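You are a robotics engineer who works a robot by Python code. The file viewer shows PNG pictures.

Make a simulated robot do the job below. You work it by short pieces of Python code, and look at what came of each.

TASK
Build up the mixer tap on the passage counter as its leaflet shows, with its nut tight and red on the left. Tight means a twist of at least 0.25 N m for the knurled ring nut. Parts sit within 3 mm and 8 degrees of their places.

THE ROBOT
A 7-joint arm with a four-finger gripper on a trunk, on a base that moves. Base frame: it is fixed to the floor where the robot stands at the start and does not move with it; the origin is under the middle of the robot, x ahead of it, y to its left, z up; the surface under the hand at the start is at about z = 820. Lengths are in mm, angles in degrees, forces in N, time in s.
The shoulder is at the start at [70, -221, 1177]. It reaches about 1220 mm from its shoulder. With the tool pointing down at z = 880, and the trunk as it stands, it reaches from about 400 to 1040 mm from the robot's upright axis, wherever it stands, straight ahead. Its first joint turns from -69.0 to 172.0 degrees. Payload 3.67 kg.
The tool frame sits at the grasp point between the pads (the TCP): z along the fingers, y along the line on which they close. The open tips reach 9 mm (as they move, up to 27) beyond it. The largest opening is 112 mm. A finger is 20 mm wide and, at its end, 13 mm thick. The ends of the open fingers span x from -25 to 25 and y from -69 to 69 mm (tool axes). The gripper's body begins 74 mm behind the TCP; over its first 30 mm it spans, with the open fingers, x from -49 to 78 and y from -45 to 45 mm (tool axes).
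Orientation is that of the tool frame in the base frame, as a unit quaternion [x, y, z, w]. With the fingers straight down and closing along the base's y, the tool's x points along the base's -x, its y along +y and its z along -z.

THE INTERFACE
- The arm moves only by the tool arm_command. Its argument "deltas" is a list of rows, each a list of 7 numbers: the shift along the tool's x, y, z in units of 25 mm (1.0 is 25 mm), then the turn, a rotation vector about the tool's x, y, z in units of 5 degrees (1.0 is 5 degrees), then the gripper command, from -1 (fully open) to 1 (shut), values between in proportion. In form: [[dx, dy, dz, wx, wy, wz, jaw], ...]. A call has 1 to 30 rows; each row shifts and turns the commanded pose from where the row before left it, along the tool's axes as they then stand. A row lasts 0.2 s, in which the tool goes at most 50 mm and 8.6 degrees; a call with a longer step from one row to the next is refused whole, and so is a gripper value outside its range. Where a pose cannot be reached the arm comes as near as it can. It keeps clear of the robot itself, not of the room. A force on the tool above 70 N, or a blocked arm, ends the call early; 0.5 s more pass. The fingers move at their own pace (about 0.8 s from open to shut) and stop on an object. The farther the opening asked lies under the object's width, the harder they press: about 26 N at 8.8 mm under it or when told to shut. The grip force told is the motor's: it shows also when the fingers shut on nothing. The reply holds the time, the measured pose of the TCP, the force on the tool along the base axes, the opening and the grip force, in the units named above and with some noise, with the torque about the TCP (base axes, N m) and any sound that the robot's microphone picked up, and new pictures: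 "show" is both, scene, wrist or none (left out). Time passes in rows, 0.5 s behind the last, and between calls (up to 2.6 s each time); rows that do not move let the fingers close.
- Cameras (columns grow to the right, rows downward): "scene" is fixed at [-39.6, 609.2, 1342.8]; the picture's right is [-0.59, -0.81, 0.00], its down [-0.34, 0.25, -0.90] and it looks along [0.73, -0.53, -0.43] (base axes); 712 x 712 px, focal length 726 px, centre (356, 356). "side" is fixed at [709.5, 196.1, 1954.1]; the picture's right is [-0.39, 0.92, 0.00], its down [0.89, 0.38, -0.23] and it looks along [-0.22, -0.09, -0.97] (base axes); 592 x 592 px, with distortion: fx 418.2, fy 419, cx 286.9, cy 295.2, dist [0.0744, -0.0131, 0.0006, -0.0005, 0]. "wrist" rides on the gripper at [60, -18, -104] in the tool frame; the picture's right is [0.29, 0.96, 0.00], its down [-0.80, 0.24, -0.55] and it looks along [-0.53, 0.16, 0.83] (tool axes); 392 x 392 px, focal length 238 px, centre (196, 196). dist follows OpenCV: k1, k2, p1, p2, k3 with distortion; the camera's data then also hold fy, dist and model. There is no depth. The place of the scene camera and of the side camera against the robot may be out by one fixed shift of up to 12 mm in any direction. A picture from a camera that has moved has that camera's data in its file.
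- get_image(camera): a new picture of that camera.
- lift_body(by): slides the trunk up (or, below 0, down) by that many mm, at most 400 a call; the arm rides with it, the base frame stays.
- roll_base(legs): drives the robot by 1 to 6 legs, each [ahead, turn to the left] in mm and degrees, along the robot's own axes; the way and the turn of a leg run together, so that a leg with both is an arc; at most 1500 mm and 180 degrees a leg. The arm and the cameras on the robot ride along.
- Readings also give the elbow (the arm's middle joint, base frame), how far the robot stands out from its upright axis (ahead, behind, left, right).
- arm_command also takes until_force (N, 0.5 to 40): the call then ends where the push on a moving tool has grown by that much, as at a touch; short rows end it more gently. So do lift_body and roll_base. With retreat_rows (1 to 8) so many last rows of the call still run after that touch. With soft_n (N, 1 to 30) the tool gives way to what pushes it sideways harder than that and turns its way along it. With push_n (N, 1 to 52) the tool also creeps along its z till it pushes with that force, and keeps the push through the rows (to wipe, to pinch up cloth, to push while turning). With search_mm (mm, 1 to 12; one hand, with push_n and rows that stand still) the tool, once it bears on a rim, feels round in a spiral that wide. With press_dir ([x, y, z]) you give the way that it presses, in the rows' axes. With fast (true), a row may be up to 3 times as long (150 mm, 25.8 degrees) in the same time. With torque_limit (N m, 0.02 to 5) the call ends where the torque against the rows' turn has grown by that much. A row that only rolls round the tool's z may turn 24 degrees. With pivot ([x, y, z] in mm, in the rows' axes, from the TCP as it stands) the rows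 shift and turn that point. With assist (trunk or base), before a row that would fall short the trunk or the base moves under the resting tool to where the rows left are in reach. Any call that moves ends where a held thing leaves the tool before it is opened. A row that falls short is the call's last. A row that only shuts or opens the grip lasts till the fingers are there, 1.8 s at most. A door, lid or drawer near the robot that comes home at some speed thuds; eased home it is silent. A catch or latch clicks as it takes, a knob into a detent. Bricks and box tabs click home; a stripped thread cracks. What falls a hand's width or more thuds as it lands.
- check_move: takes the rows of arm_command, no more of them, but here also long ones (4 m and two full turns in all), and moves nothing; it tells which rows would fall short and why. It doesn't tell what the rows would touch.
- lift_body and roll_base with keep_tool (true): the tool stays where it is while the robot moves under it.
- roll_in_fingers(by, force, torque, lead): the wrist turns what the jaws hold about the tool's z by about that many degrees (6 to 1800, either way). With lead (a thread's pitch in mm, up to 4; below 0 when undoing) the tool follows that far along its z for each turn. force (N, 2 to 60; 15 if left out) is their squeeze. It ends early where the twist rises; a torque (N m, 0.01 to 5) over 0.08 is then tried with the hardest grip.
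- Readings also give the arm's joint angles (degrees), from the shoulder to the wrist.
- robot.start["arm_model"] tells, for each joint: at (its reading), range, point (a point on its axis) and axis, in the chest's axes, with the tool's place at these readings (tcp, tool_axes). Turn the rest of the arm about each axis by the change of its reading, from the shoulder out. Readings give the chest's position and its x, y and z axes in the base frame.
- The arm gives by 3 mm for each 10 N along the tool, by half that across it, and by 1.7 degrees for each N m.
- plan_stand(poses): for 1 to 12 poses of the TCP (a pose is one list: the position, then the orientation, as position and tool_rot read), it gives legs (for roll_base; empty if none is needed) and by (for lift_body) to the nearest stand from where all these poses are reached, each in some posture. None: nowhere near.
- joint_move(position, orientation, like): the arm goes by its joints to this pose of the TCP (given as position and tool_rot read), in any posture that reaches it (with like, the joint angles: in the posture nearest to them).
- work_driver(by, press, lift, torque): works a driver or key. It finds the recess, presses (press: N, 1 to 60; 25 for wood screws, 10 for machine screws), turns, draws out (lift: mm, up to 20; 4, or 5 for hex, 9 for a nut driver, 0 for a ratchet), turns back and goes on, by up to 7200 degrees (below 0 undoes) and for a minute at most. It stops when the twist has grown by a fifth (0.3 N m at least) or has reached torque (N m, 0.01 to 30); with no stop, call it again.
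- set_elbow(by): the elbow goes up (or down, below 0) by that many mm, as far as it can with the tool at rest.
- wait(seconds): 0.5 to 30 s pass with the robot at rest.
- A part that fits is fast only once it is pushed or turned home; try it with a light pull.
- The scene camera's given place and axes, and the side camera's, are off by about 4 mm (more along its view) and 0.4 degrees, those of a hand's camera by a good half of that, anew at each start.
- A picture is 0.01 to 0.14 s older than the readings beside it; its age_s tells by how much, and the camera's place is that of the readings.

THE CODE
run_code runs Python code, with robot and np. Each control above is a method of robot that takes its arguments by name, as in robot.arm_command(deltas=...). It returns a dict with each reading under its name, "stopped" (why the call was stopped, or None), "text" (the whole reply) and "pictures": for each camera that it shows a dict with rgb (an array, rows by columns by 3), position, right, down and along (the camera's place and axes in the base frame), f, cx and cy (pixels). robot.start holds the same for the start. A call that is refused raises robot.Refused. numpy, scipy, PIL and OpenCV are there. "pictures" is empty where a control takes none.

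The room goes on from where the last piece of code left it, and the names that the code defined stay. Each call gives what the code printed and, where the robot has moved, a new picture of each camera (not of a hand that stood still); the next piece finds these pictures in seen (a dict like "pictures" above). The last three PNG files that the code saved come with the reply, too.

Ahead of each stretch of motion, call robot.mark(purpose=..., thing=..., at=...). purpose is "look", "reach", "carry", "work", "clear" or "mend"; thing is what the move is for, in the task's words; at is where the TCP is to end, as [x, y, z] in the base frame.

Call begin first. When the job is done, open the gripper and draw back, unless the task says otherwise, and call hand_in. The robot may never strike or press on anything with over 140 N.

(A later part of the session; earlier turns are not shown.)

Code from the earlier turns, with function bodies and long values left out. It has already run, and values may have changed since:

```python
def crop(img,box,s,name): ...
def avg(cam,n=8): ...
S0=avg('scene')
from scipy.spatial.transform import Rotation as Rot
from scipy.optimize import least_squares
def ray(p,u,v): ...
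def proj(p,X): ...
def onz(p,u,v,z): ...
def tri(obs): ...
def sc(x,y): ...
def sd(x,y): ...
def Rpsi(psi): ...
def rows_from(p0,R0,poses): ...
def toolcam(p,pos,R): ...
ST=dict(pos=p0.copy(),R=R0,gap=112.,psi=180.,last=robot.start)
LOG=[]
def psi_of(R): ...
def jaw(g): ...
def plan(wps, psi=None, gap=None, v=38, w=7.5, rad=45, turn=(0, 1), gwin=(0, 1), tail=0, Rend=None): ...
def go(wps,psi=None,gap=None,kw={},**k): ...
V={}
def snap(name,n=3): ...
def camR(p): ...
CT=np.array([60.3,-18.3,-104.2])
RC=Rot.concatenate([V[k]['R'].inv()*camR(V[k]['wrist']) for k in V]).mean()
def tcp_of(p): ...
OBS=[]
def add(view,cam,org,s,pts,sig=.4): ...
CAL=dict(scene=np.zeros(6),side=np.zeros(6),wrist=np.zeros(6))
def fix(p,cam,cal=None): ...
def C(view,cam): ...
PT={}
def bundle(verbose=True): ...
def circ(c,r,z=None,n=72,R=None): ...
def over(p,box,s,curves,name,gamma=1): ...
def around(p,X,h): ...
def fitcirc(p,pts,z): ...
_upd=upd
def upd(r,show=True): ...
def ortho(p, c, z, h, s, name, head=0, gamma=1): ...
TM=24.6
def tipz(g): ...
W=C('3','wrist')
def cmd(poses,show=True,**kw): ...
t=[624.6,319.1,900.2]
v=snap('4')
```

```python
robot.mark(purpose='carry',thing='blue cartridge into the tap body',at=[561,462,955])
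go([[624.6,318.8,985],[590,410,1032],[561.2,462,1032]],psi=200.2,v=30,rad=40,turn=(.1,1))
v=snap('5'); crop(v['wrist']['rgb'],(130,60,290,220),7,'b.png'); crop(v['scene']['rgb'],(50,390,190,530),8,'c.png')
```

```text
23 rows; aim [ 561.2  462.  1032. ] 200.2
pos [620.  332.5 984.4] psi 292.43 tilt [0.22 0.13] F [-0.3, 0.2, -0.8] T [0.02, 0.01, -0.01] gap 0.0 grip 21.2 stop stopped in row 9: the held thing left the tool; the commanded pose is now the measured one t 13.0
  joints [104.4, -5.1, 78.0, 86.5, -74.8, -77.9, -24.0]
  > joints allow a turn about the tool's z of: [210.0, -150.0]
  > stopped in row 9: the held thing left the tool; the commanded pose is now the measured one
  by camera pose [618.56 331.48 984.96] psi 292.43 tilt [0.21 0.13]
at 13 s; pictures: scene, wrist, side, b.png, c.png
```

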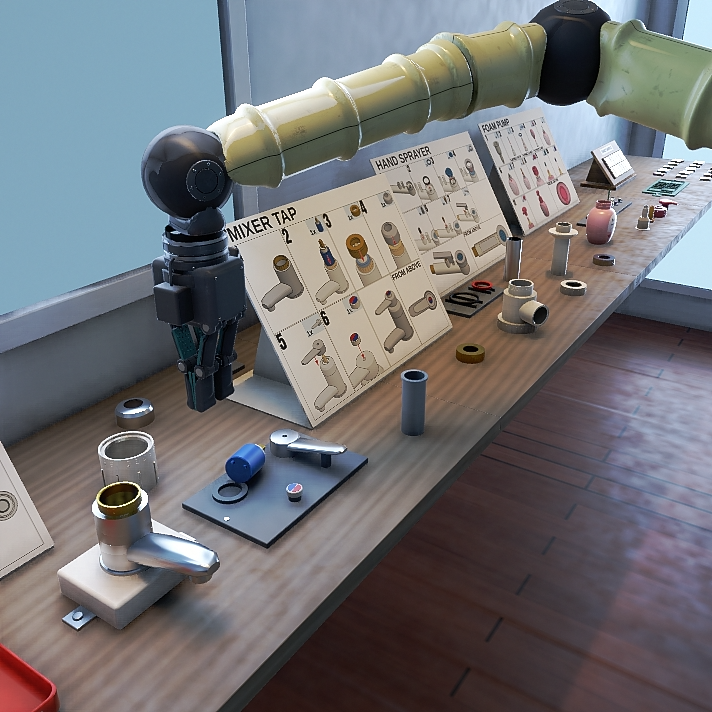

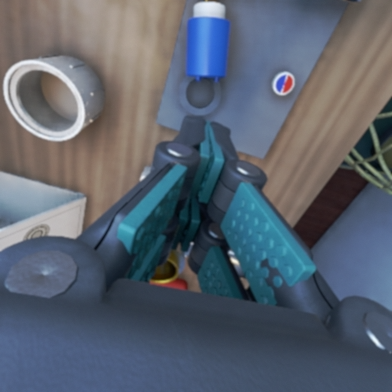

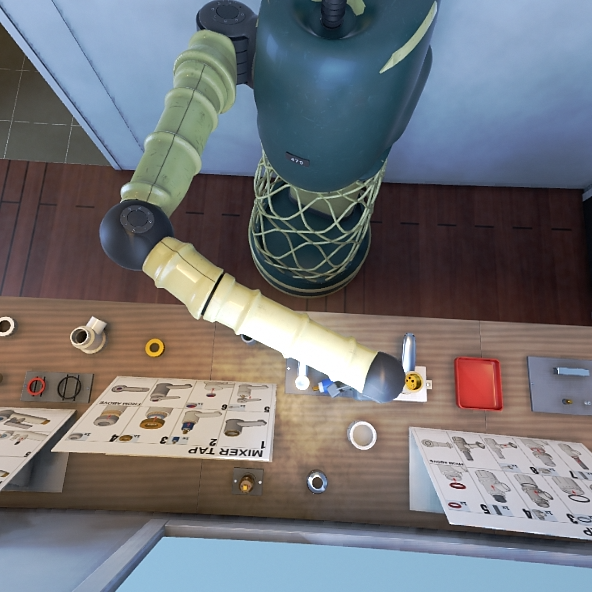

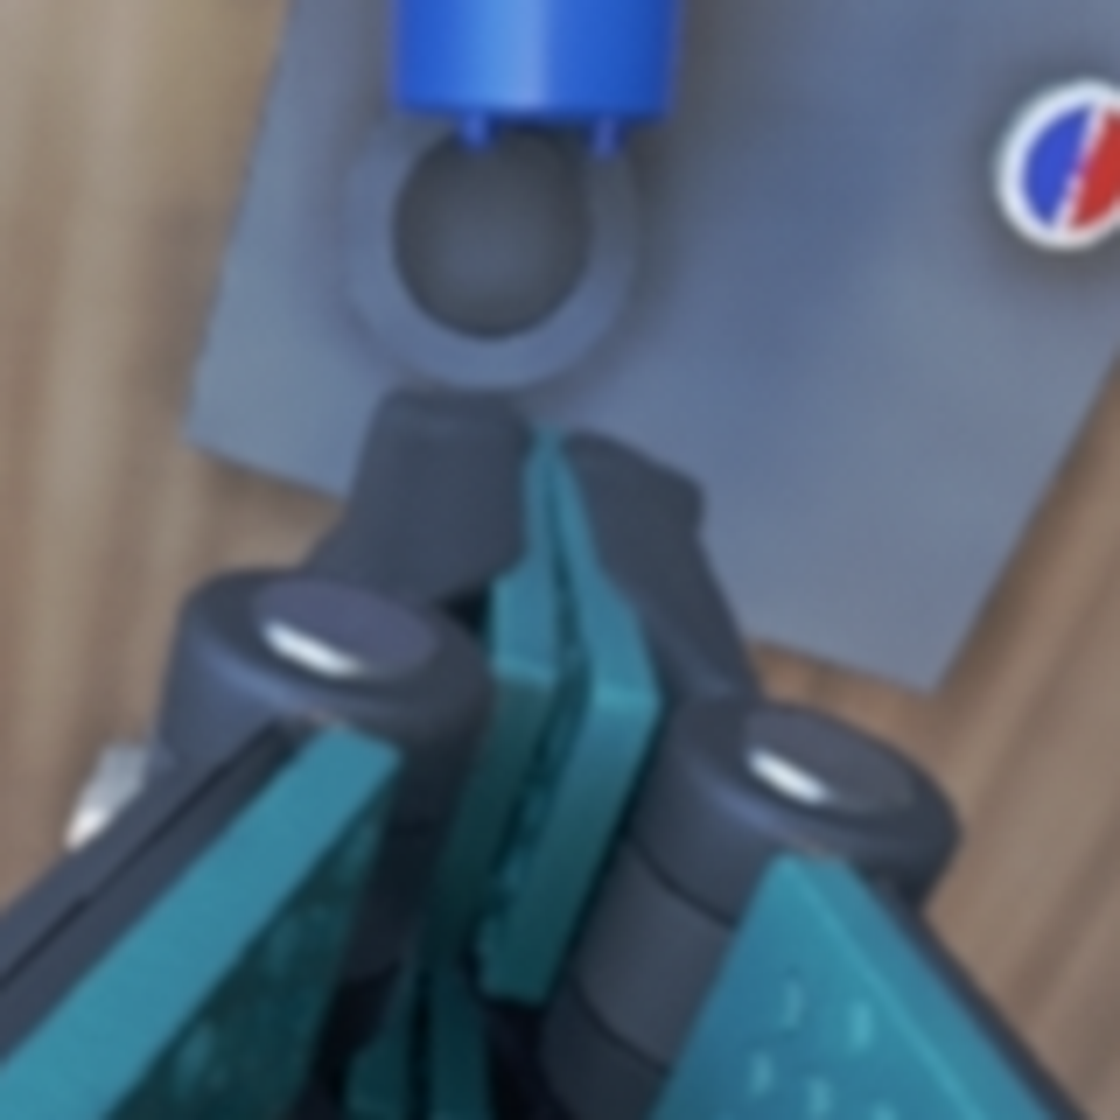

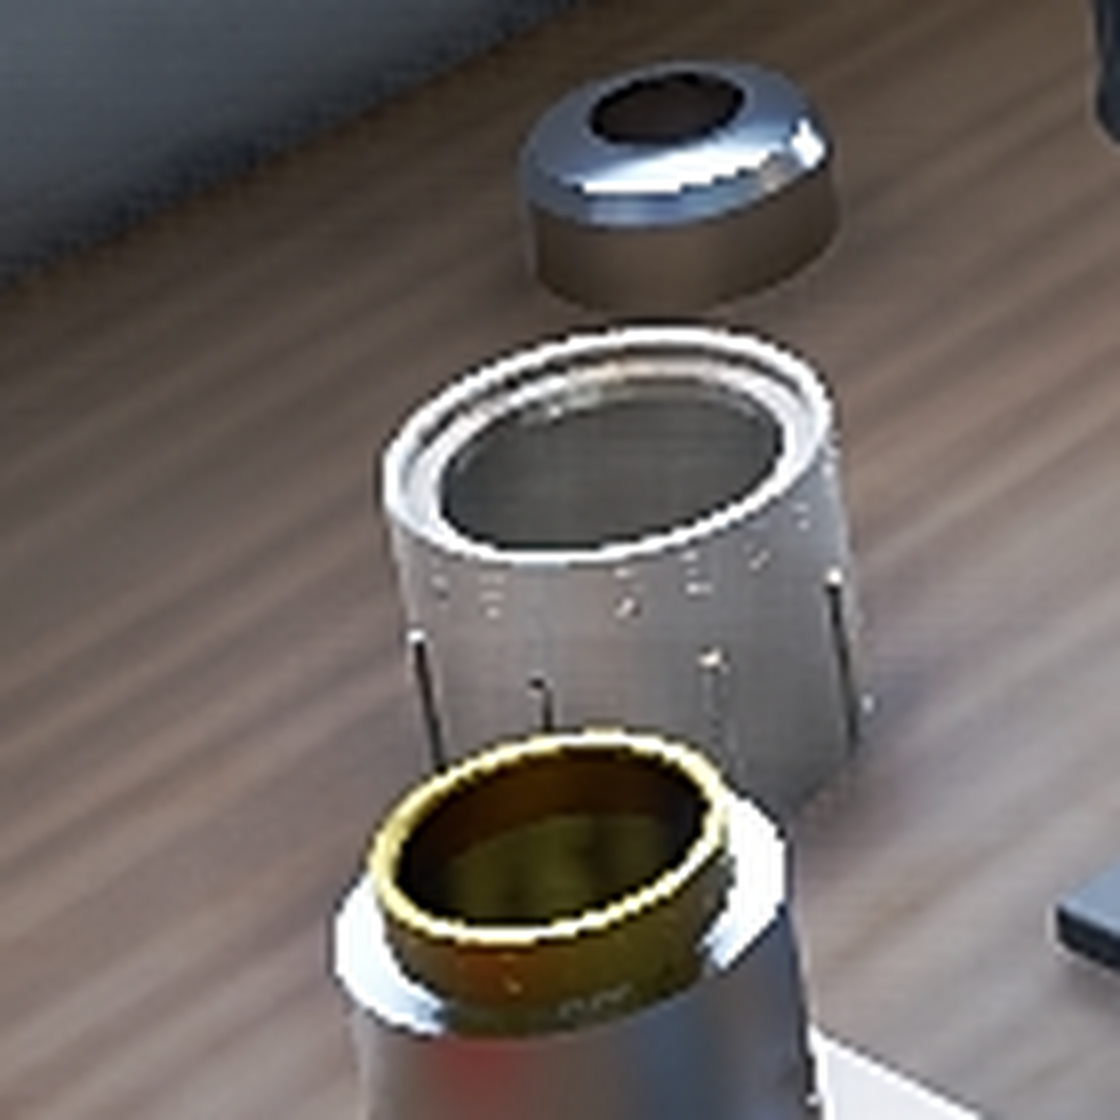

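```python
print(ST['last']['text'])
v=snap('5'); upd(ST['last'])
crop(v['wrist']['rgb'],(150,0,310,130),7,'a.png'); crop(v['scene']['rgb'],(195,425,315,515),10,'b.png')
d=np.abs(v['scene']['rgb'].astype(int)-S0['rgb']).clip(0,80)*3
crop(d.astype(np.uint8),(160,400,380,560),5,'c.png')
```

```text
time: 13.0
position: [620.0, 332.5, 984.4]
tool_rot: [0.831, -0.556, 0.001, -0.002]
contact_force: [-0.3, 0.2, -0.8]
torque: [0.02, 0.01, -0.01]
finger_gap: 0.0
grip_force: 21.2
joint angles: [104.4, -5.1, 78.0, 86.5, -74.8, -77.9, -24.0]
elbow: [571.5, -143.1, 1296.1]
joints allow a turn about the tool's z of: [210.0, -150.0]
trunk travel left (down, up): [-624.0, 216.0]
robot x, y, heading: [-0.9, -1.7, -0.1]
stands out: [683.0, 280.0, 382.0, 300.0]
chest position: [0.4, 0.3, 1175.3]
chest axes: [[1.0, -0.0001, -0.0001], [0.0001, 1.0, 0.0], [0.0001, 0.0, 1.0]]
stopped in row 9: the held thing left the tool; the commanded pose is now the measured one
pos [620.  332.5 984.4] psi 292.43 tilt [0.22 0.13] F [-0.3, 0.2, -0.8] T [0.02, 0.01, -0.01] gap 0.0 grip 21.2 stop stopped in row 9: the held thing left the tool; the commanded pose is now the measured one t 13.0
  joints [104.4, -5.1, 78.0, 86.5, -74.8, -77.9, -24.0]
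  > joints allow a turn about the tool's z of: [210.0, -150.0]
  > stopped in row 9: the held thing left the tool; the commanded pose is now the measured one
  by camera pose [620.74 330.06 984.73] psi 292.50 tilt [0.35 0.09]
at 13 s; pictures: a.png, b.png, c.png
```

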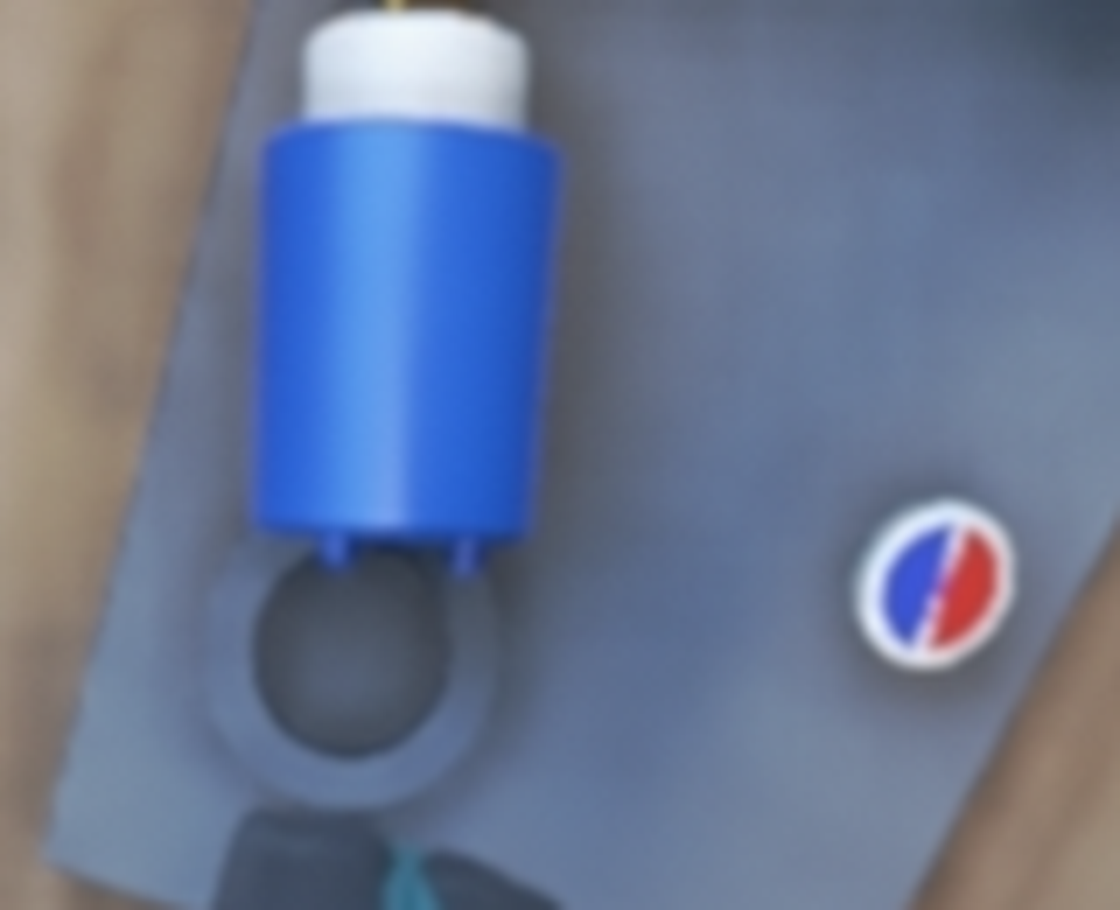

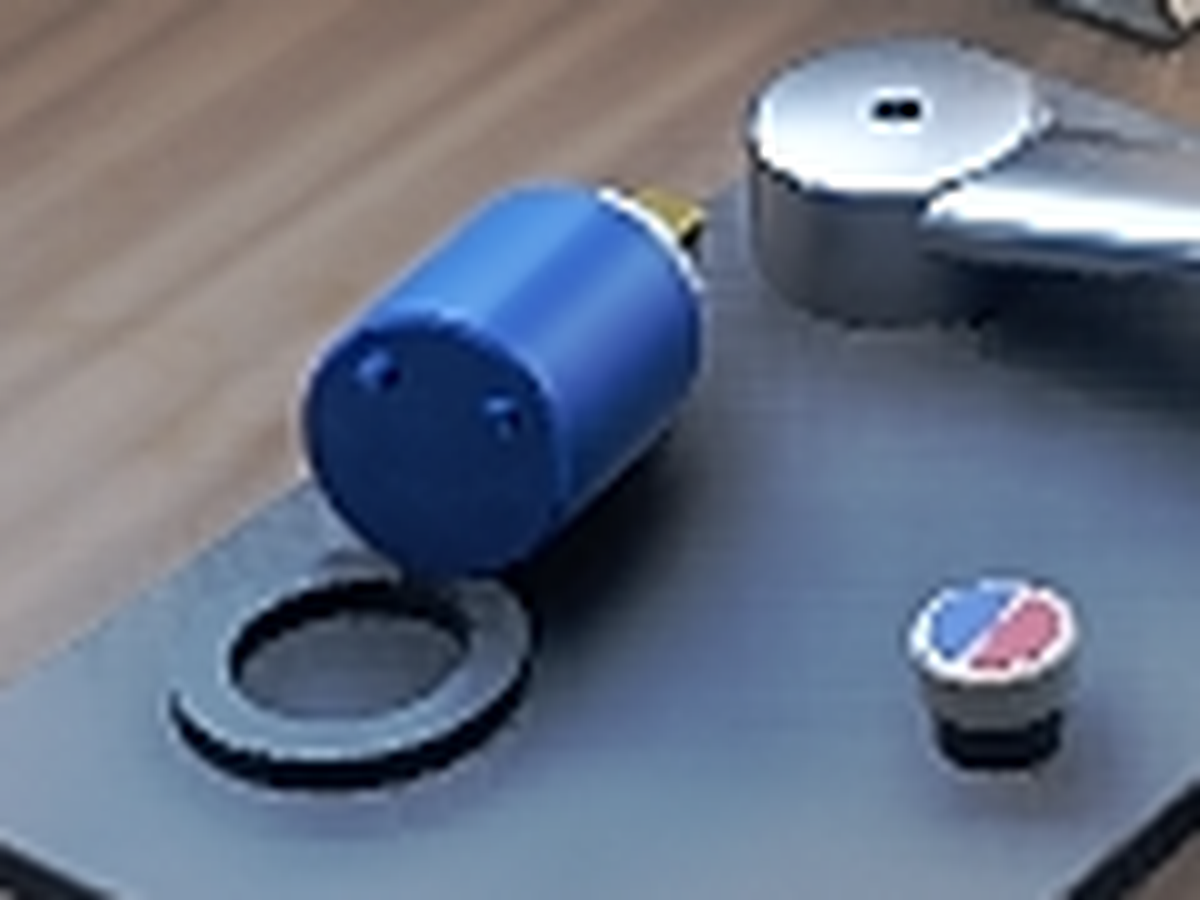

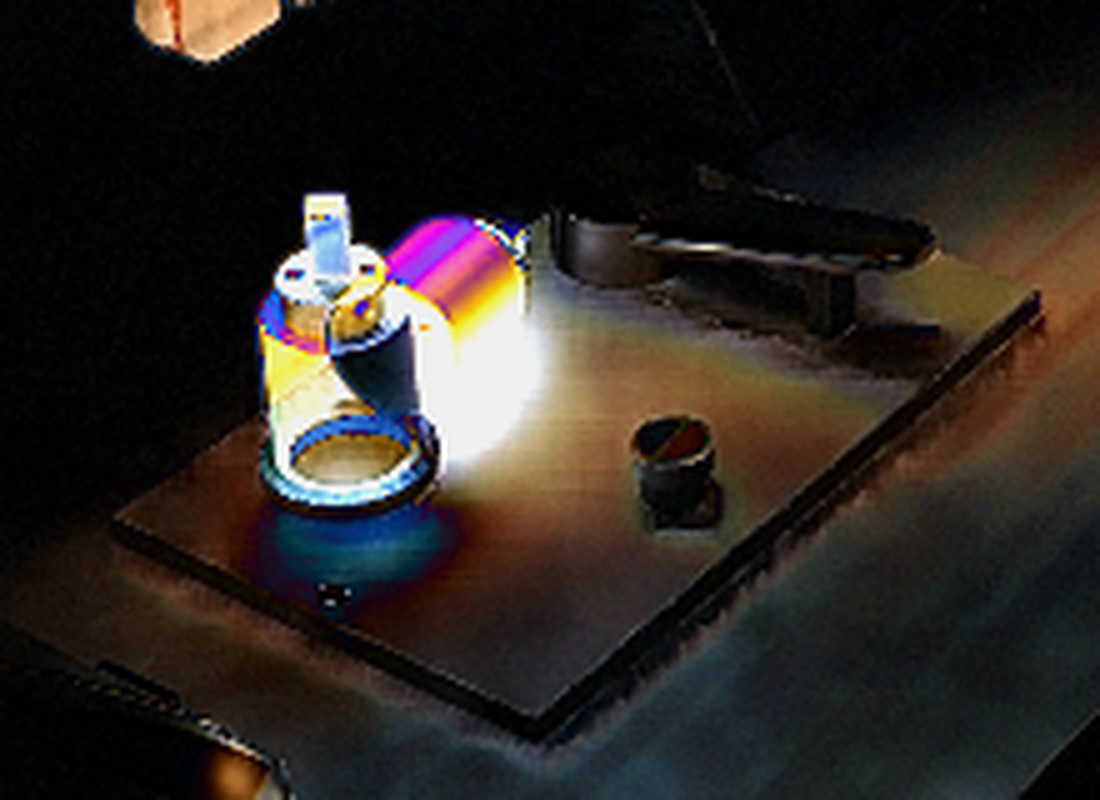

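```python
def Rax(a):
    a=np.array(a)/np.linalg.norm(a); v=np.cross([0,0,1],a); s=np.linalg.norm(v)
    return Rot.from_rotvec(v/(s+1e-12)*np.arctan2(s,a[2]))
def d_circle(p,uv,c,a,r):
    q=proj(p,circ(c,r,n=241,R=Rax(a))); A=q[:-1];B=q[1:]-A
    t=np.clip(((uv-A)*B).sum(1)/(B*B).sum(1),0,1); e=uv-A-t[:,None]*B; n=np.linalg.norm(e,axis=1); i=n.argmin()
    return n[i]*np.sign(B[i,0]*e[i,1]-B[i,1]*e[i,0])
def d_sil(p,uv,c,a,r):
    o,d=ray(p,*uv); n=np.cross(d,a); n/=np.linalg.norm(n); return (abs((c-o)@n)-r)*p['f']/np.linalg.norm(c-o)
def U(org,s,pts): return np.array(pts,float)/s+org
W=C('5','wrist');S=C('5','scene')
print('chk',onz(W,150+936/7,585/7,PT['btn'][2])-PT['btn'],onz(W,150+42/7,860/7,PT['c1'][2])-PT['c1'])
sb=U((195,425),10,[(304,430),(325,365),(365,322),(420,308),(480,330),(535,385),(565,470),(555,530),(510,570),(450,580),(385,555),(325,490)])
ss=U((195,425),10,[(400,282),(470,215),(600,500),(660,430)])
st=U((195,425),10,[(540,184),(600,200),(660,250),(698,320)])
wb=U((150,0),7,[(280,535),(380,540),(430,541),(505,542)])
ws=U((150,0),7,[(256,200),(252,480),(558,200),(535,490)])
wt=U((150,0),7,[(300,126),(400,116),(500,128)])
wn=U((150,0),7,[(340,15),(420,9),(490,20)]); wns=U((150,0),7,[(303,80),(529,90)])
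def axis(h,e): h,e=np.radians([h,e]); return np.array([np.cos(h)*np.cos(e),np.sin(h)*np.cos(e),np.sin(e)])
def res(x):
    B=x[:3];a=axis(*x[3:5]);L,r,Ln,rn=x[5:]
    return [*[d_circle(S,u,B,a,r) for u in sb],*[d_sil(S,u,B,a,r) for u in ss],*[d_circle(S,u,B+L*a,a,r) for u in st],*[d_circle(W,u,B,a,r) for u in wb],*[d_sil(W,u,B,a,r) for u in ws],*[d_circle(W,u,B+L*a,a,r) for u in wt],*[d_circle(W,u,B+Ln*a,a,rn) for u in wn],*[d_sil(W,u,B,a,rn) for u in wns]]
s=least_squares(res,[632,303,850,305,-7,41,17.5,51,12.5]); print(s.x,np.std(s.fun)); CB=s.x[:3];CA=axis(*s.x[3:5])
print('pins',tri([(S,195+37.0,425+37.8),(W,150+335/7,570/7)]),tri([(S,195+49.7,425+42.2),(W,150+463/7,577/7)]))
AM=robot.start['arm_model']
def fk(q,chest=np.array([0,0,1176.9])):
    pts=np.array(AM['point']+[AM['tcp']],float); ax=np.array(AM['axis'],float); T=np.array(AM['tool_axes'],float)
    for i in range(7):
        R=Rot.from_rotvec(ax[i]/np.linalg.norm(ax[i])*np.radians(q[i]-AM['at'][i]))
        pts[i+1:]=R.apply(pts[i+1:]-pts[i])+pts[i]; 
        if i<6: ax[i+1:]=R.apply(ax[i+1:])
        T=R.apply(T)
    return pts+chest,T
print(fk(ST['last']['joint angles']))
print('spout tip',tri([(C('0','scene'),40+612/3.5,380+630/3.5),(C('0','side'),275+1075/8,320+115/8)]))
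print('other leaflet',tri([(C('0','scene'),53,545),(C('0','side'),409,428)]), onz(C('0','side'),449,524,1087))
print('edge',onz(C('0','side'),215,307,822),onz(C('0','side'),480,321,822))
```

```text
chk [ 1.62 -1.89  0.  ] [ 0.52 -2.01  0.  ]
[633.5  301.16 850.24 306.39  -8.72  39.88  17.52  50.58  13.07] 0.46801028952836615
pins (array([637.05, 307.23, 860.63]), [0.2, 0.2]) (array([623.77, 297.75, 857.77]), [0.1, 0.1])
(array([[  69.8 , -135.8 , 1177.  ],
       [  69.86, -221.1 , 1177.07],
       [ 220.34, -207.17, 1215.65],
       [ 570.35, -139.2 , 1297.71],
       [ 609.67,   12.14, 1275.31],
       [ 618.28,  331.25, 1207.53],
       [ 618.62,  331.34, 1152.53],
       [ 619.37,  331.58,  986.03]]), array([[ 0.38, -0.92,  0.  ],
       [-0.92, -0.38, -0.01],
       [ 0.  ,  0.  , -1.  ]]))
spout tip (array([449.82, 417.78, 900.84]), [1.8, 1.8])
other leaflet (array([662.11, 515.15, 822.29]), [0.6, 0.6]) [ 803.57  559.65 1087.  ]
edge [572.26 -85.31 822.  ] [320.54 600.   822.  ]
at 13 s; pictures: none, as the robot has not moved
```

```python
LIM=np.array(AM['range'])
def ik(pos,R,q0,ez=None,wq=.02):
    def res(q):
        P,T=fk(q); e=(Rot.from_matrix(T.T)*R.inv()).as_rotvec()
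        return np.r_[P[-1]-pos,np.degrees(e)*3,(q-q0)*wq,0 if ez is None else (P[3,2]-ez)*.2]
    s=least_squares(res,np.clip(q0,LIM[:,0]+1,LIM[:,1]-1),bounds=LIM.T,max_nfev=60); return s.x,np.linalg.norm(s.fun[:6])
def Rhor(h,top=True,up=0):
    z=axis(h,up); x=axis(h,up+90)*(1 if top else -1); return Rot.from_matrix(np.stack([x,np.cross(z,x),z],1))
qn=np.array(ST['last']['joint angles'])
np.set_printoptions(precision=1,suppress=True,linewidth=160)
for top in (True,False):
    qg,e=ik([656,271,853],Rpsi(306.4 if top else 126.4),qn+[0,0,0,0,0,0,0 if top else 160]); print('grasp',top,qg,e,fk(qg)[0][3])
    for h in (50,70,90,110):
        for ez in (1450,1300,1150):
            for seed in ([-100,40,-140],[10,40,140],[-150,-40,-80]) if top else ([-40,40,0],):
                R=Rhor(h,top,4); q,e=ik(np.array([561,462,970])-R.apply([0,0,10]),R,np.r_[qn[:4],seed],ez)
                if e<1: print(h,ez,q,fk(q)[0][3])
```

```text
grasp True [ 96.5  -0.5  71.   87.7 -82.4 -71.3 -40.5] 0.002714992177715004 [ 587.6 -181.5 1223.6]
50 1300 [107.4 -18.9  51.4 107.6 -13.3  78.2 139.3] [ 537.1  -25.4 1300. ]
50 1150 [ 88.7  -7.4  64.8 107.6 -22.6  70.9 116.5] [ 580.8 -121.  1150. ]
70 1300 [106.9 -12.5  49.  106.  -36.9  61.3 150.4] [ 556.8  -81.1 1299.9]
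70 1150 [ 88.7  -0.7  65.1 106.  -39.5  46.7 127.9] [ 588.9 -181.4 1150. ]
90 1150 [ 88.7   2.2  65.8  99.3 -77.6  28.9 163.6] [ 590.3 -207.6 1150.1]
110 1300 [ 107.3  -13.1   42.1   88.2  -96.8   58.  -157.6] [ 556.2  -79.1 1299.9]
110 1300 [ 107.2  -13.1   42.2   88.2  -96.9   57.9 -157.6] [ 556.4  -79.5 1299.6]
110 1150 [  88.7    0.4   66.    88.2 -130.6   35.2 -144. ] [ 589.6 -191.7 1150.1]
110 1150 [  88.6    0.5   66.    88.2 -130.8   35.2 -143.9] [ 589.6 -191.9 1149.8]
grasp False [ 97.1  -0.8  70.2  87.7 -81.6 -70.6 139.4] 0.0023043451889719333 [ 586.9 -179.7 1229.1]
50 1300 [107.4 -18.9  51.4 107.6 -13.3  78.2 -40.7] [ 537.2  -25.5 1300. ]
50 1150 [ 88.7  -7.4  64.8 107.6 -22.7  70.9 -63.5] [ 580.8 -121.1 1150.1]
70 1300 [106.9 -12.5  49.  106.  -36.9  61.3 -29.6] [ 556.8  -81.2 1300. ]
70 1150 [ 88.7  -0.7  65.1 106.  -39.5  46.7 -52.1] [ 589.  -181.4 1150.1]
90 1300 [106.8 -10.1  46.4  99.3 -67.5  51.5  -5.5] [ 562.6 -103.6 1300. ]
90 1150 [ 88.7   2.2  65.8  99.3 -77.7  28.9 -16.4] [ 590.3 -207.6 1150.1]
110 1300 [107.3 -13.2  42.1  88.2 -96.8  58.   22.4] [ 556.1  -78.9 1300. ]
110 1150 [  88.7    0.4   65.9   88.2 -130.6   35.2   36. ] [ 589.6 -191.6 1150.3]
at 13 s; pictures: none, as the robot has not moved
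```

```python
np.set_printoptions(precision=2,suppress=True,linewidth=160)
OFF={}
def hand(view,off=None):
    pos,R=tcp_of(V[view]['wrist']); o=OFF.get(view,np.zeros(6)) if off is None else off
    return pos+o[:3],Rot.from_rotvec(np.radians(o[3:]))*R
def wcam(pos,R,p,cal=None):
    q=dict(p); q['position']=pos+R.apply(CT); q['right'],q['down'],q['along']=(R*RC).as_matrix().T; return fix(q,'wrist',cal)
def C(view,cam): return wcam(*hand(view),V[view]['wrist']) if cam=='wrist' else fix(V[view][cam],cam)
def CTool(view): return wcam(np.zeros(3),Rot.identity(),V[view]['wrist'])
def bundle(verbose=()):
    global TM,HP
    names=sorted({o[2] for o in OBS if isinstance(o[2],str)}); names=[n for n in names if sum(o[2]==n for o in OBS)>1]
    obs=[o for o in OBS if not isinstance(o[2],str) or o[2] in names]
    views=sorted({o[0] for o in obs if o[1]=='wrist' or not isinstance(o[2],str)}); nv=len(views)
    X0=[PT[n] if n in PT else tri([(C(o[0],o[1]),o[3],o[4]) for o in OBS if o[2]==n])[0] for n in names]
    x0=np.r_[CAL['scene'],CAL['side'],CAL['wrist'],[5,25,0,45,26,14,49,26,29,-81,24.6,55.5],np.zeros(6*nv),np.ravel(X0)]
    G={}
    for o in obs: G.setdefault(o[:2],[]).append(o)
    obs=[o for g in G.values() for o in g]
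    def res(x):
        cal=dict(scene=x[:6],side=x[6:12],wrist=x[12:18]); a,b,dy,L,kx,ky,kz,px,py,pz,tm,LL=x[18:30]; off=x[30:30+6*nv].reshape(-1,6); X=dict(zip(names,x[30+6*nv:].reshape(-1,3)))
        T={k:hand(k,o) for k,o in zip(views,off)}; out=[]; fc={c:fix(V['0'][c],c,cal) for c in('scene','side')}
        for (vw,cam),g_ in G.items():
            p=wcam(*T[vw],V[vw]['wrist'],cal) if cam=='wrist' else fc[cam]; Ps=[]
            g=V[vw]['gap']/2; tip=tm-LL+np.sqrt(LL**2-(g+ky-py)**2)
            for o in g_:
                n=o[2]
                if isinstance(n,str): Ps.append(X[n]); continue
                k,xi,ys=n
                if k in('tip','top'): l=[np.sign(xi)*(a if abs(xi)==1 else b),ys*(g+dy),tip-(L if k=='top' else 0)]
                elif k=='kn': l=[xi*kx,ys*(g+ky),tip-kz]
                else: l=[xi*px,ys*py,pz]
                Ps.append(T[vw][0]+T[vw][1].apply(l))
            A=np.array([o[3:] for o in g_]); out.append(((proj(p,np.array(Ps))-A[:,:2])/A[:,2:]).ravel())
        return np.r_[np.concatenate(out),x[:3]/8,x[3:6]/.4,x[6:9]/8,x[9:12]/.4,x[12:15]/2.5,x[15:18]/.25,dy/.7,(tm-26.5)/1.5,(off/[.8,.8,.8,.1,.1,.1]).ravel()]
    s=least_squares(res,x0,loss='soft_l1',f_scale=2,max_nfev=15); x=s.x; sd_=np.sqrt(np.diag(np.linalg.pinv(s.jac.T@s.jac)))
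    CAL.update(scene=x[:6],side=x[6:12],wrist=x[12:18]); PT.update(zip(names,x[30+6*nv:].reshape(-1,3))); OFF.update(zip(views,x[30:30+6*nv].reshape(-1,6))); TM=x[28]; HP=x[18:30]
    print('rms %.2f'%np.sqrt(np.mean(s.fun**2)),CAL); print('hand',x[18:30]); print({k:OFF[k][:3] for k in views})
    for n,e in zip(names,sd_[30+6*nv:].reshape(-1,3)):
        if n in verbose: print(n,PT[n],e)
    print('big',[(o[:3],e.round(1)) for o,e in zip(obs,s.fun[:2*len(obs)].reshape(-1,2)) if np.abs(e).max()>2.5])
add('5','wrist',(150,0),7,dict(btn=(936,586),c1=(42,860)))
add('5','wrist',(130,60),7,dict(c2=(935,693)))
bundle(('body','btn','lever','stem','c1','c2','c3','dome','nut','red'))
W=C('5','wrist');S=C('5','scene')
def res(x):
    B=x[:3];a=axis(*x[3:5]);L,r,Ln,rn=x[5:]
    return [*[d_circle(S,u,B,a,r) for u in sb],*[d_sil(S,u,B,a,r) for u in ss],*[d_circle(S,u,B+L*a,a,r) for u in st],*[d_circle(W,u,B,a,r) for u in wb],*[d_sil(W,u,B,a,r) for u in ws],*[d_circle(W,u,B+L*a,a,r) for u in wt],*[d_circle(W,u,B+Ln*a,a,rn) for u in wn],*[d_sil(W,u,B,a,rn) for u in wns]]
s=least_squares(res,[632,303,850,305,-7,41,17.5,51,12.5]); print(s.x,np.std(s.fun)); CB=s.x[:3];CA=axis(*s.x[3:5]); CH,CE=s.x[3:5]
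def Rp(psi,pitch): return Rpsi(psi)*Rot.from_rotvec([0,np.radians(pitch),0])   # pitch>0 swings the fingers toward heading psi
print(Rp(110,90).as_matrix())
Rg=Rp(CH,-4); A=CB+42*CA; pg=A-Rg.apply([0,0,TM-13]); print('tcp',pg,'corners',pg+Rg.apply([25,0,TM]),pg+Rg.apply([-25,0,TM]),'hub in tool',Rg.inv().apply(PT['lever']-pg))
Rf=Rp(112,-4-CE+90); pf=np.r_[PT['body'][:2],PT['body'][2]+42+20]-Rf.apply([0,0,TM-13])
poses=[(pg+[0,0,50],Rg,0),(pg,Rg,0),(pg+[0,0,50],Rg,0)]
for t in np.linspace(0,1,13)[1:]:
    p=(pg+[0,0,50])*(1-t)+pf*t; p[2]=pg[2]+50+(pf[2]-pg[2]-50)*min(1,t*1.5); poses.append((p,Rp(CH+(112-CH)*t,-4+(90-CE)*t),0))
poses.append((pf-[0,0,35],Rf,0))
print(robot.check_move(deltas=rows_from(ST['pos'],ST['R'],poses))['text'])
q=qn
for p,R,_ in poses:
    q,e=ik(p,R,q); P=fk(q)[0]; print(q.round(0),round(e,1),P[3].round(0),P[5].round(0))
```

```text
rms 0.70 {'scene': array([-0.23, -1.34, -0.47, -0.16, -0.5 ,  0.16]), 'side': array([-8.75, -7.03, -5.39, -0.53,  0.21,  0.14]), 'wrist': array([0.64, 0.58, 6.11, 0.09, 0.05, 0.22])}
hand [  5.52  24.35   0.67  45.19  25.25  13.54  48.59  25.85  28.51 -78.58  25.74  55.58]
{'0': array([ 0.15,  0.17, -0.04]), '1': array([ 0.56,  0.65, -0.02]), '2': array([ 0.15, -0.85,  0.22]), '3': array([-0.41, -0.85, -0.67]), '5': array([-0.44,  0.96,  0.39])}
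body [562.2  460.27 924.61] [1.22 0.79 1.72]
btn [571.58 260.74 842.26] [0.56 0.6  1.62]
c1 [642.66 371.46 825.99] [0.68 0.72 1.71]
c2 [520.87 326.52 826.88] [0.64 0.62 1.61]
c3 [589.14 140.92 827.54] [0.63 0.68 1.7 ]
dome [871.77 340.82 846.92] [1.96 1.13 2.11]
lever [667.29 216.53 849.52] [0.56 0.6  1.64]
nut [ 736.13 -181.44  837.49] [1.17 1.08 1.92]
red [620.65 310.75 882.82] [0.51 0.54 1.56]
stem [624.98 317.98 900.61] [0.52 0.54 1.56]
big [(('1', 'wrist', ('kn', 1, 1)), array([ 0.9, -4.1]))]
[632.59 300.99 850.53 307.11  -9.09  39.18  17.41  49.72  12.97] 0.3102723811780005
[[-0.    0.94 -0.34]
 [ 0.    0.34  0.94]
 [ 1.    0.   -0.  ]]
tcp [658.15 267.2  856.61] corners [672.11 248.75 829.18] [642.02 288.52 832.67] hub in tool [46.31 23.29  3.87]
every row is in reach
[ 98.   2.  75.  89. -79. -73. -43.] 0.0 [ 587. -206. 1239.] [ 667.  255. 1128.]
[ 95.   2.  73.  88. -81. -70. -43.] 0.0 [ 590. -201. 1212.] [ 667.  255. 1078.]
[ 98.   2.  75.  89. -79. -73. -43.] 0.0 [ 587. -206. 1239.] [ 667.  255. 1128.]
[102.  -3.  73.  87. -79. -77. -24.] 0.0 [ 579. -160. 1270.] [ 645.  298. 1137.]
[104.  -9.  70.  82. -75. -84.  -9.] 0.0 [ 567. -108. 1287.] [ 639.  345. 1143.]
[104. -14.  69.  74. -68. -92.   3.] 0.0 [ 554.  -60. 1286.] [ 651.  389. 1143.]
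[ 103.  -19.   68.   64.  -59. -101.   15.] 0.0 [ 542.  -20. 1270.] [ 678.  423. 1140.]
[ 100.  -22.   67.   54.  -50. -109.   26.] 0.0 [ 534.    7. 1244.] [ 714.  439. 1132.]
[  95.  -23.   71.   47.  -44. -114.   41.] 0.0 [ 534.   14. 1206.] [ 750.  436. 1121.]
[  92.  -22.   74.   44.  -33. -113.   56.] 0.0 [ 540.    3. 1184.] [ 779.  414. 1106.]
[  90.  -17.   77.   48.  -24. -105.   70.] 0.0 [ 556.  -34. 1167.] [ 793.  378. 1089.]
[ 87. -11.  79.  57. -17. -89.  79.] 0.0 [ 573.  -89. 1144.] [ 787.  334. 1060.]
[ 83.  -4.  82.  68. -12. -71.  84.] 0.0 [ 582. -148. 1113.] [ 759.  292. 1029.]
[ 78.   1.  85.  78.  -9. -50.  83.] 0.0 [ 579. -198. 1066.] [711. 260. 998.]
[ 69.   5.  91.  88.  -8. -30.  78.] 0.0 [ 557. -228.  991.] [650. 244. 966.]
[ 66.   4.  91.  86.  -9. -31.  76.] 0.0 [ 548. -225.  969.] [650. 244. 931.]
at 13 s; pictures: scene, wrist, side
```

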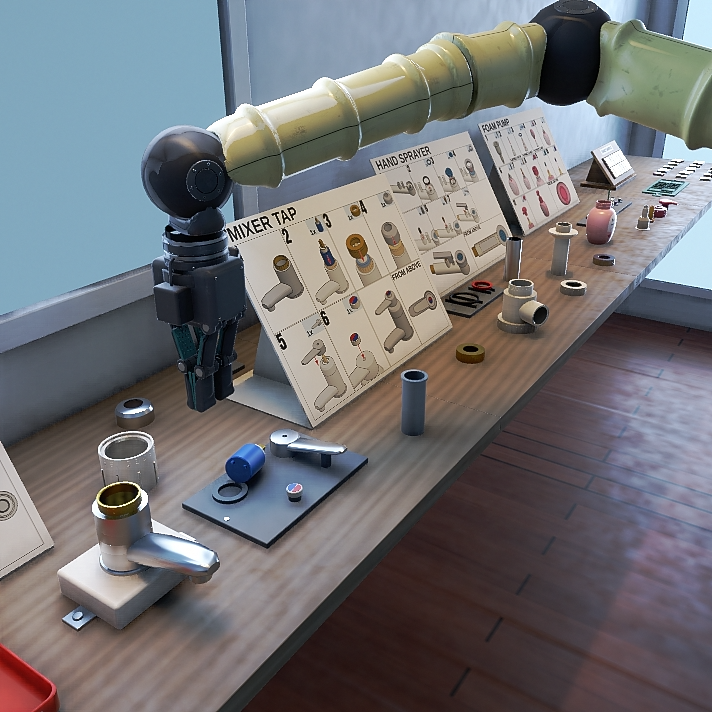

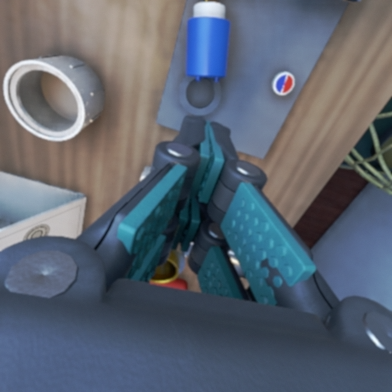

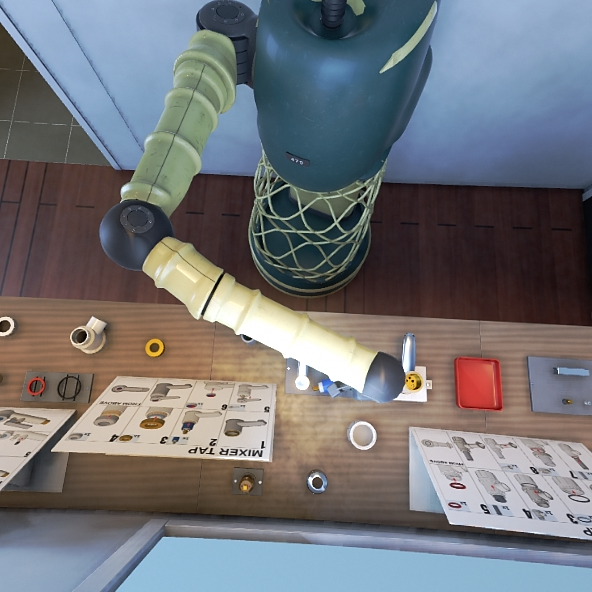

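```python
def poses_of(p,R,rows):
    out=[];p=np.array(p,float)
    for r in rows:
        p=p+R.apply(np.array(r[:3])*25); R=R*Rot.from_rotvec(np.radians(np.array(r[3:6])*5)); out.append((p,R))
    return out
q=np.array(AM['at']); 
for (pa,a),(pb,b),k in ((((663,-314,1177),180),((600,205,1035),285),0),(((600,205,1035),285),((623,316,945),330),2),(((623,316,945),330),((625,318,902),330.6),3)):
    for t in np.linspace(0,1,12)[1:]: q,e=ik(np.array(pa)*(1-t)+np.array(pb)*t,Rpsi(a+(b-a)*t),q)
    print(q.round(0),LOG[k]['joint angles'],fk(q)[0][3].round(0),LOG[k]['elbow']); q=np.array(LOG[k]['joint angles'])
def segdist(a,b,c,d):
    s=np.linspace(0,1,30)[:,None]; A=a+(b-a)*s; B=c+(d-c)*s; return np.linalg.norm(A[:,None]-B[None],axis=2).min()
def clear(q):
    P=fk(q)[0]; segs=[(P[3],P[4]),(P[4],P[5]),(P[5],P[7])]
    L=[(PT['l1'],PT['l2']),(PT['l1'],PT['l4']),((PT['l1']*2+PT['l4'])/3,(PT['l2']*2+PT['l3'])/3),((PT['l1']+PT['l4']*2)/3,(PT['l2']+PT['l3']*2)/3)]
    return 'leaflet %.0f pipe %.0f'%(min(segdist(*s,*l) for s in segs for l in L),min(segdist(*s,PT['pipe'],PT['pipe']) for s in segs))
qg,_=ik(pg+[0,0,50],Rg,qn)
for hf,pw in ((112,2.2),(125,2.2),(135,2.2)):
    Rf=Rp(hf,-4-CE+90); pf=np.r_[PT['body'][:2],PT['body'][2]+42+20]-Rf.apply([0,0,TM-13]); q=qg; print(hf,pw)
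    for i,t in enumerate(np.linspace(0,1,17)[1:]):
        p=(pg+[0,0,50])*(1-t**1.5)+pf*t**1.5; p[2]=pg[2]+50+(pf[2]-pg[2]-50)*min(1,t*1.4)
        q,e=ik(p,Rp(CH+(hf-CH)*(1-(1-t)**1.4),-4+(90-CE)*t**pw),q); P=fk(q)[0]
        if i%2: print(q.round(0),round(e,1),P[3].round(0),P[5].round(0),clear(q))
```

```text
[144. -11.  42. 102. -23. -45. -48.] [143.9, -11.2, 42.2, 102.5, -23.1, -45.4, -47.6] [ 389.  -94. 1569.] [389.7, -93.9, 1570.0]
[128. -18.  48.  88. -38. -50. -80.] [126.9, -16.9, 48.8, 88.0, -39.2, -50.4, -78.8] [ 471.  -38. 1455.] [475.9, -43.0, 1450.8]
[124. -19.  47.  87. -41. -48. -79.] [120.9, -16.3, 49.8, 86.8, -46.4, -51.1, -75.3] [ 486.  -30. 1426.] [504.6, -46.3, 1411.9]
112 2.2
[101.   1.  74.  90. -78. -71.  -8.] 0.0 [ 583. -196. 1266.] [ 655.  264. 1142.] leaflet 136 pipe 236
[104.  -3.  72.  88. -74. -73.  23.] 0.0 [ 575. -163. 1293.] [ 648.  292. 1156.] leaflet 155 pipe 250
[106.  -7.  71.  82. -65. -77.  48.] 0.0 [ 567. -128. 1303.] [ 661.  324. 1168.] leaflet 177 pipe 270
[104.  -8.  71.  75. -53. -80.  69.] 0.0 [ 566. -111. 1292.] [ 692.  338. 1173.] leaflet 200 pipe 294
[101.  -7.  73.  73. -42. -76.  87.] 0.0 [ 575. -127. 1266.] [ 722.  320. 1165.] leaflet 168 pipe 322
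[ 96.  -1.  77.  78. -32. -62. 100.] 0.0 [ 587. -174. 1221.] [ 726.  278. 1132.] leaflet 134 pipe 278
[ 85.   4.  83.  85. -27. -42. 102.] 0.0 [ 589. -225. 1126.] [ 696.  240. 1062.] leaflet 120 pipe 188
[ 64.   4.  98.  88. -23. -31.  89.] 0.0 [ 539. -224.  950.] [650. 244. 966.] leaflet 117 pipe 47
125 2.2
[101.   1.  74.  90. -78. -71. -11.] 0.0 [ 583. -196. 1265.] [ 655.  264. 1142.] leaflet 136 pipe 236
[104.  -2.  72.  87. -74. -73.  19.] 0.0 [ 575. -164. 1291.] [ 648.  292. 1156.] leaflet 154 pipe 250
[105.  -7.  71.  82. -66. -78.  42.] 0.0 [ 567. -126. 1301.] [ 660.  327. 1168.] leaflet 177 pipe 270
[104.  -9.  71.  74. -54. -82.  61.] 0.0 [ 565. -101. 1290.] [ 692.  348. 1173.] leaflet 204 pipe 294
[101.  -9.  73.  69. -42. -82.  78.] 0.0 [ 571. -105. 1262.] [ 728.  340. 1165.] leaflet 171 pipe 322
[ 95.  -5.  77.  71. -31. -73.  91.] 0.0 [ 583. -140. 1215.] [ 746.  306. 1132.] leaflet 127 pipe 281
[ 85.   0.  83.  76. -23. -58.  94.] 0.0 [ 587. -185. 1127.] [ 732.  269. 1062.] leaflet 97 pipe 197
[ 68.   1.  94.  78. -15. -48.  85.] 0.0 [ 553. -190.  985.] [696. 269. 966.] leaflet 86 pipe 68
135 2.2
[101.   1.  74.  90. -78. -71. -13.] 0.0 [ 583. -196. 1264.] [ 656.  264. 1142.] leaflet 136 pipe 236
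[104.  -2.  72.  87. -75. -73.  15.] 0.0 [ 576. -164. 1289.] [ 648.  293. 1156.] leaflet 154 pipe 251
[105.  -7.  71.  81. -66. -78.  38.] 0.0 [ 567. -124. 1300.] [ 659.  329. 1168.] leaflet 177 pipe 271
[104. -10.  71.  73. -55. -84.  55.] 0.0 [ 563.  -94. 1289.] [ 690.  355. 1173.] leaflet 204 pipe 295
[101. -11.  73.  67. -42. -87.  71.] 0.0 [ 567.  -88. 1259.] [ 730.  355. 1165.] leaflet 175 pipe 323
[ 95.  -8.  77.  65. -31. -81.  84.] 0.0 [ 578. -111. 1211.] [ 757.  329. 1132.] leaflet 128 pipe 283
[ 85.  -4.  83.  69. -20. -70.  89.] 0.0 [ 584. -148. 1131.] [ 756.  297. 1062.] leaflet 88 pipe 204
[ 71.  -3.  92.  70. -11. -62.  83.] 0.0 [ 559. -154. 1010.] [727. 295. 966.] leaflet 72 pipe 86
at 13 s; pictures: none, as the robot has not moved
```

```python
ql,_=ik(pg+[-10,30,110],Rg,qn); print(ql)
for hf,seed in ((118,[-100,55,-150]),(112,[80,-55,30])):
    Rf=Rp(hf,-4-CE+90); pf=np.r_[PT['body'][:2],PT['body'][2]+42+45]-Rf.apply([0,0,TM-13])
    qf,e=ik(pf,Rf,np.r_[103,-8,50,88,seed],1290); print(hf,qf,e)
    for t in np.linspace(0,1,9):
        q=ql*(1-t)+qf*t; P,T=fk(q); print(P[-1].round(0),T[2].round(2),P[3].round(0),clear(q))
    q,e=ik(pf-[0,0,60],Rf,qf); print('down',q.round(0),fk(q)[0][3],clear(q))
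```

```text
[100.79  -0.16  78.83  87.12 -75.71 -76.58 -42.51]
118 [ 105.57   -9.56   48.16   84.63 -112.57   58.01 -145.39] 0.00350951779115916
[648. 297. 967.] [-0.04  0.06 -1.  ] [ 582. -184. 1267.] leaflet 165 pipe 263
[671. 348. 947.] [ 0.07  0.27 -0.96] [ 581. -174. 1270.] leaflet 186 pipe 308
[689. 395. 940.] [ 0.15  0.47 -0.87] [ 579. -164. 1273.] leaflet 193 pipe 294
[696. 435. 943.] [ 0.18  0.66 -0.73] [ 577. -154. 1276.] leaflet 186 pipe 279
[690. 466. 955.] [ 0.15  0.81 -0.56] [ 575. -144. 1279.] leaflet 176 pipe 264
[672. 485. 969.] [ 0.05  0.92 -0.39] [ 573. -135. 1282.] leaflet 164 pipe 250
[642. 489. 985.] [-0.09  0.97 -0.21] [ 571. -126. 1284.] leaflet 152 pipe 235
[606. 478. 999.] [-0.27  0.96 -0.05] [ 569. -117. 1287.] leaflet 139 pipe 221
[ 568.  449. 1010.] [-0.47  0.88  0.09] [ 566. -108. 1290.] leaflet 124 pipe 207
down [ 101.  -11.   46.   82. -114.   59. -148.] [ 571.58  -96.78 1244.72] leaflet 104 pipe 167
112 [105.38  -7.59  49.76  88.8   73.61 -52.49  27.92] 0.0014308698098652536
[648. 297. 967.] [-0.04  0.06 -1.  ] [ 582. -184. 1267.] leaflet 165 pipe 263
[581. 305. 952.] [-0.33  0.08 -0.94] [ 581. -176. 1270.] leaflet 207 pipe 268
[524. 317. 955.] [-0.57  0.13 -0.81] [ 580. -168. 1273.] leaflet 200 pipe 289
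[483. 334. 969.] [-0.75  0.22 -0.62] [ 578. -160. 1276.] leaflet 192 pipe 278
[461. 358. 990.] [-0.84  0.35 -0.42] [ 577. -153. 1279.] leaflet 183 pipe 262
[ 461.  385. 1009.] [-0.84  0.5  -0.22] [ 575. -146. 1281.] leaflet 173 pipe 247
[ 480.  412. 1021.] [-0.75  0.66 -0.06] [ 573. -139. 1284.] leaflet 162 pipe 230
[ 517.  435. 1022.] [-0.59  0.81  0.05] [ 571. -132. 1287.] leaflet 151 pipe 214
[ 567.  449. 1010.] [-0.37  0.92  0.09] [ 570. -125. 1290.] leaflet 137 pipe 197
down [100.  -9.  47.  86.  72. -54.  26.] [ 575.39 -113.39 1244.81] leaflet 116 pipe 156
at 13 s; pictures: none, as the robot has not moved
```

```python
def upd(r,show=True,aim=None):
    _upd(r,show)
    p=robot.get_image(camera='wrist')['pictures']['wrist']; pos,R=tcp_of(p)
    m=(pos+np.array(r['position']))/2; Rm=Rot.concatenate([R,Rot.from_quat(r['tool_rot'])]).mean()
    if aim is not None and r['stopped'] is None and np.linalg.norm(m-aim[0])<3.5:
        m=.4*m+.6*np.array(aim[0]); Rm=Rot.concatenate([Rm,aim[1]]).mean([.4,.6])
    ST['pos'],ST['R']=m,Rm; a=psi_of(Rm); ST['psi']=a+360*round((ST['psi']-a)/360)
    if show: print('  cam',pos,'est',m,'psi %.2f'%ST['psi'])
    return r
def send(rows,show=True,**kw):
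    aim=poses_of(ST['pos'],ST['R'],rows)[-1]; r=robot.arm_command(deltas=rows,**kw); ST['gap']=56*(1-rows[-1][6])
    return upd(r,show,None if ('push_n' in kw or 'soft_n' in kw) else aim)
def go(wps,psi=None,gap=None,kw={},R=None,**k):
    if R is not None: k['Rend']=(R*Rpsi(psi).inv()).as_rotvec()
    rows,psi,gap=plan(wps,psi,gap,**k); assert len(rows)<=30,len(rows)
    ST['psi']=psi; print(len(rows),'rows; aim',np.array(wps[-1],float),psi); return send(rows,**kw)
def cmd(poses,show=True,**kw):
    rows=rows_from(ST['pos'],ST['R'],[(p,R if isinstance(R,Rot) else Rpsi(R),jaw(g)) for p,R,g in poses])
    return send(rows,show,**kw)
def sim(rows,every=3):
    q=np.array(ST['last']['joint angles'])
    for i,(p,R) in enumerate(poses_of(ST['pos'],ST['R'],rows)):
        q,e=ik(p,R,q)
        if i%every==every-1 or i==len(rows)-1: print(p.round(0),q.round(0),round(e,1),fk(q)[0][3].round(0),clear(q))
    return q
ST['pos'],ST['R']=hand('5')
robot.mark(purpose='mend',thing='blue cartridge lying on the mat',at=[float(x) for x in pg])
go([pg-Rg.apply([0,0,75]),pg-Rg.apply([0,0,46])],psi=CH,R=Rg,gap=48,v=22,gwin=(0,.6))
v=snap('6'); crop(v['wrist']['rgb'],(120,30,300,210),6,'a.png'); crop(v['scene']['rgb'],(195,380,315,515),9,'b.png')
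```

```text
9 rows; aim [660.09 264.64 902.49] 307.10921043585614
pos [660.5 264.5 902.1] psi 307.12 tilt [-2.52  3.17] F [-0.4, 0.5, 0.2] T [-0.03, -0.02, 0.0] gap 47.4 grip 0.0 stop None t 15.3
  joints [97.5, 2.5, 75.3, 88.9, -79.2, -73.0, -43.3]
  > joints allow a turn about the tool's z of: [240.0, -130.0]
  cam [659.77 264.53 902.91] est [660.11 264.59 902.5 ] psi 307.09
at 15 s; pictures: scene, wrist, side, a.png, b.png
```

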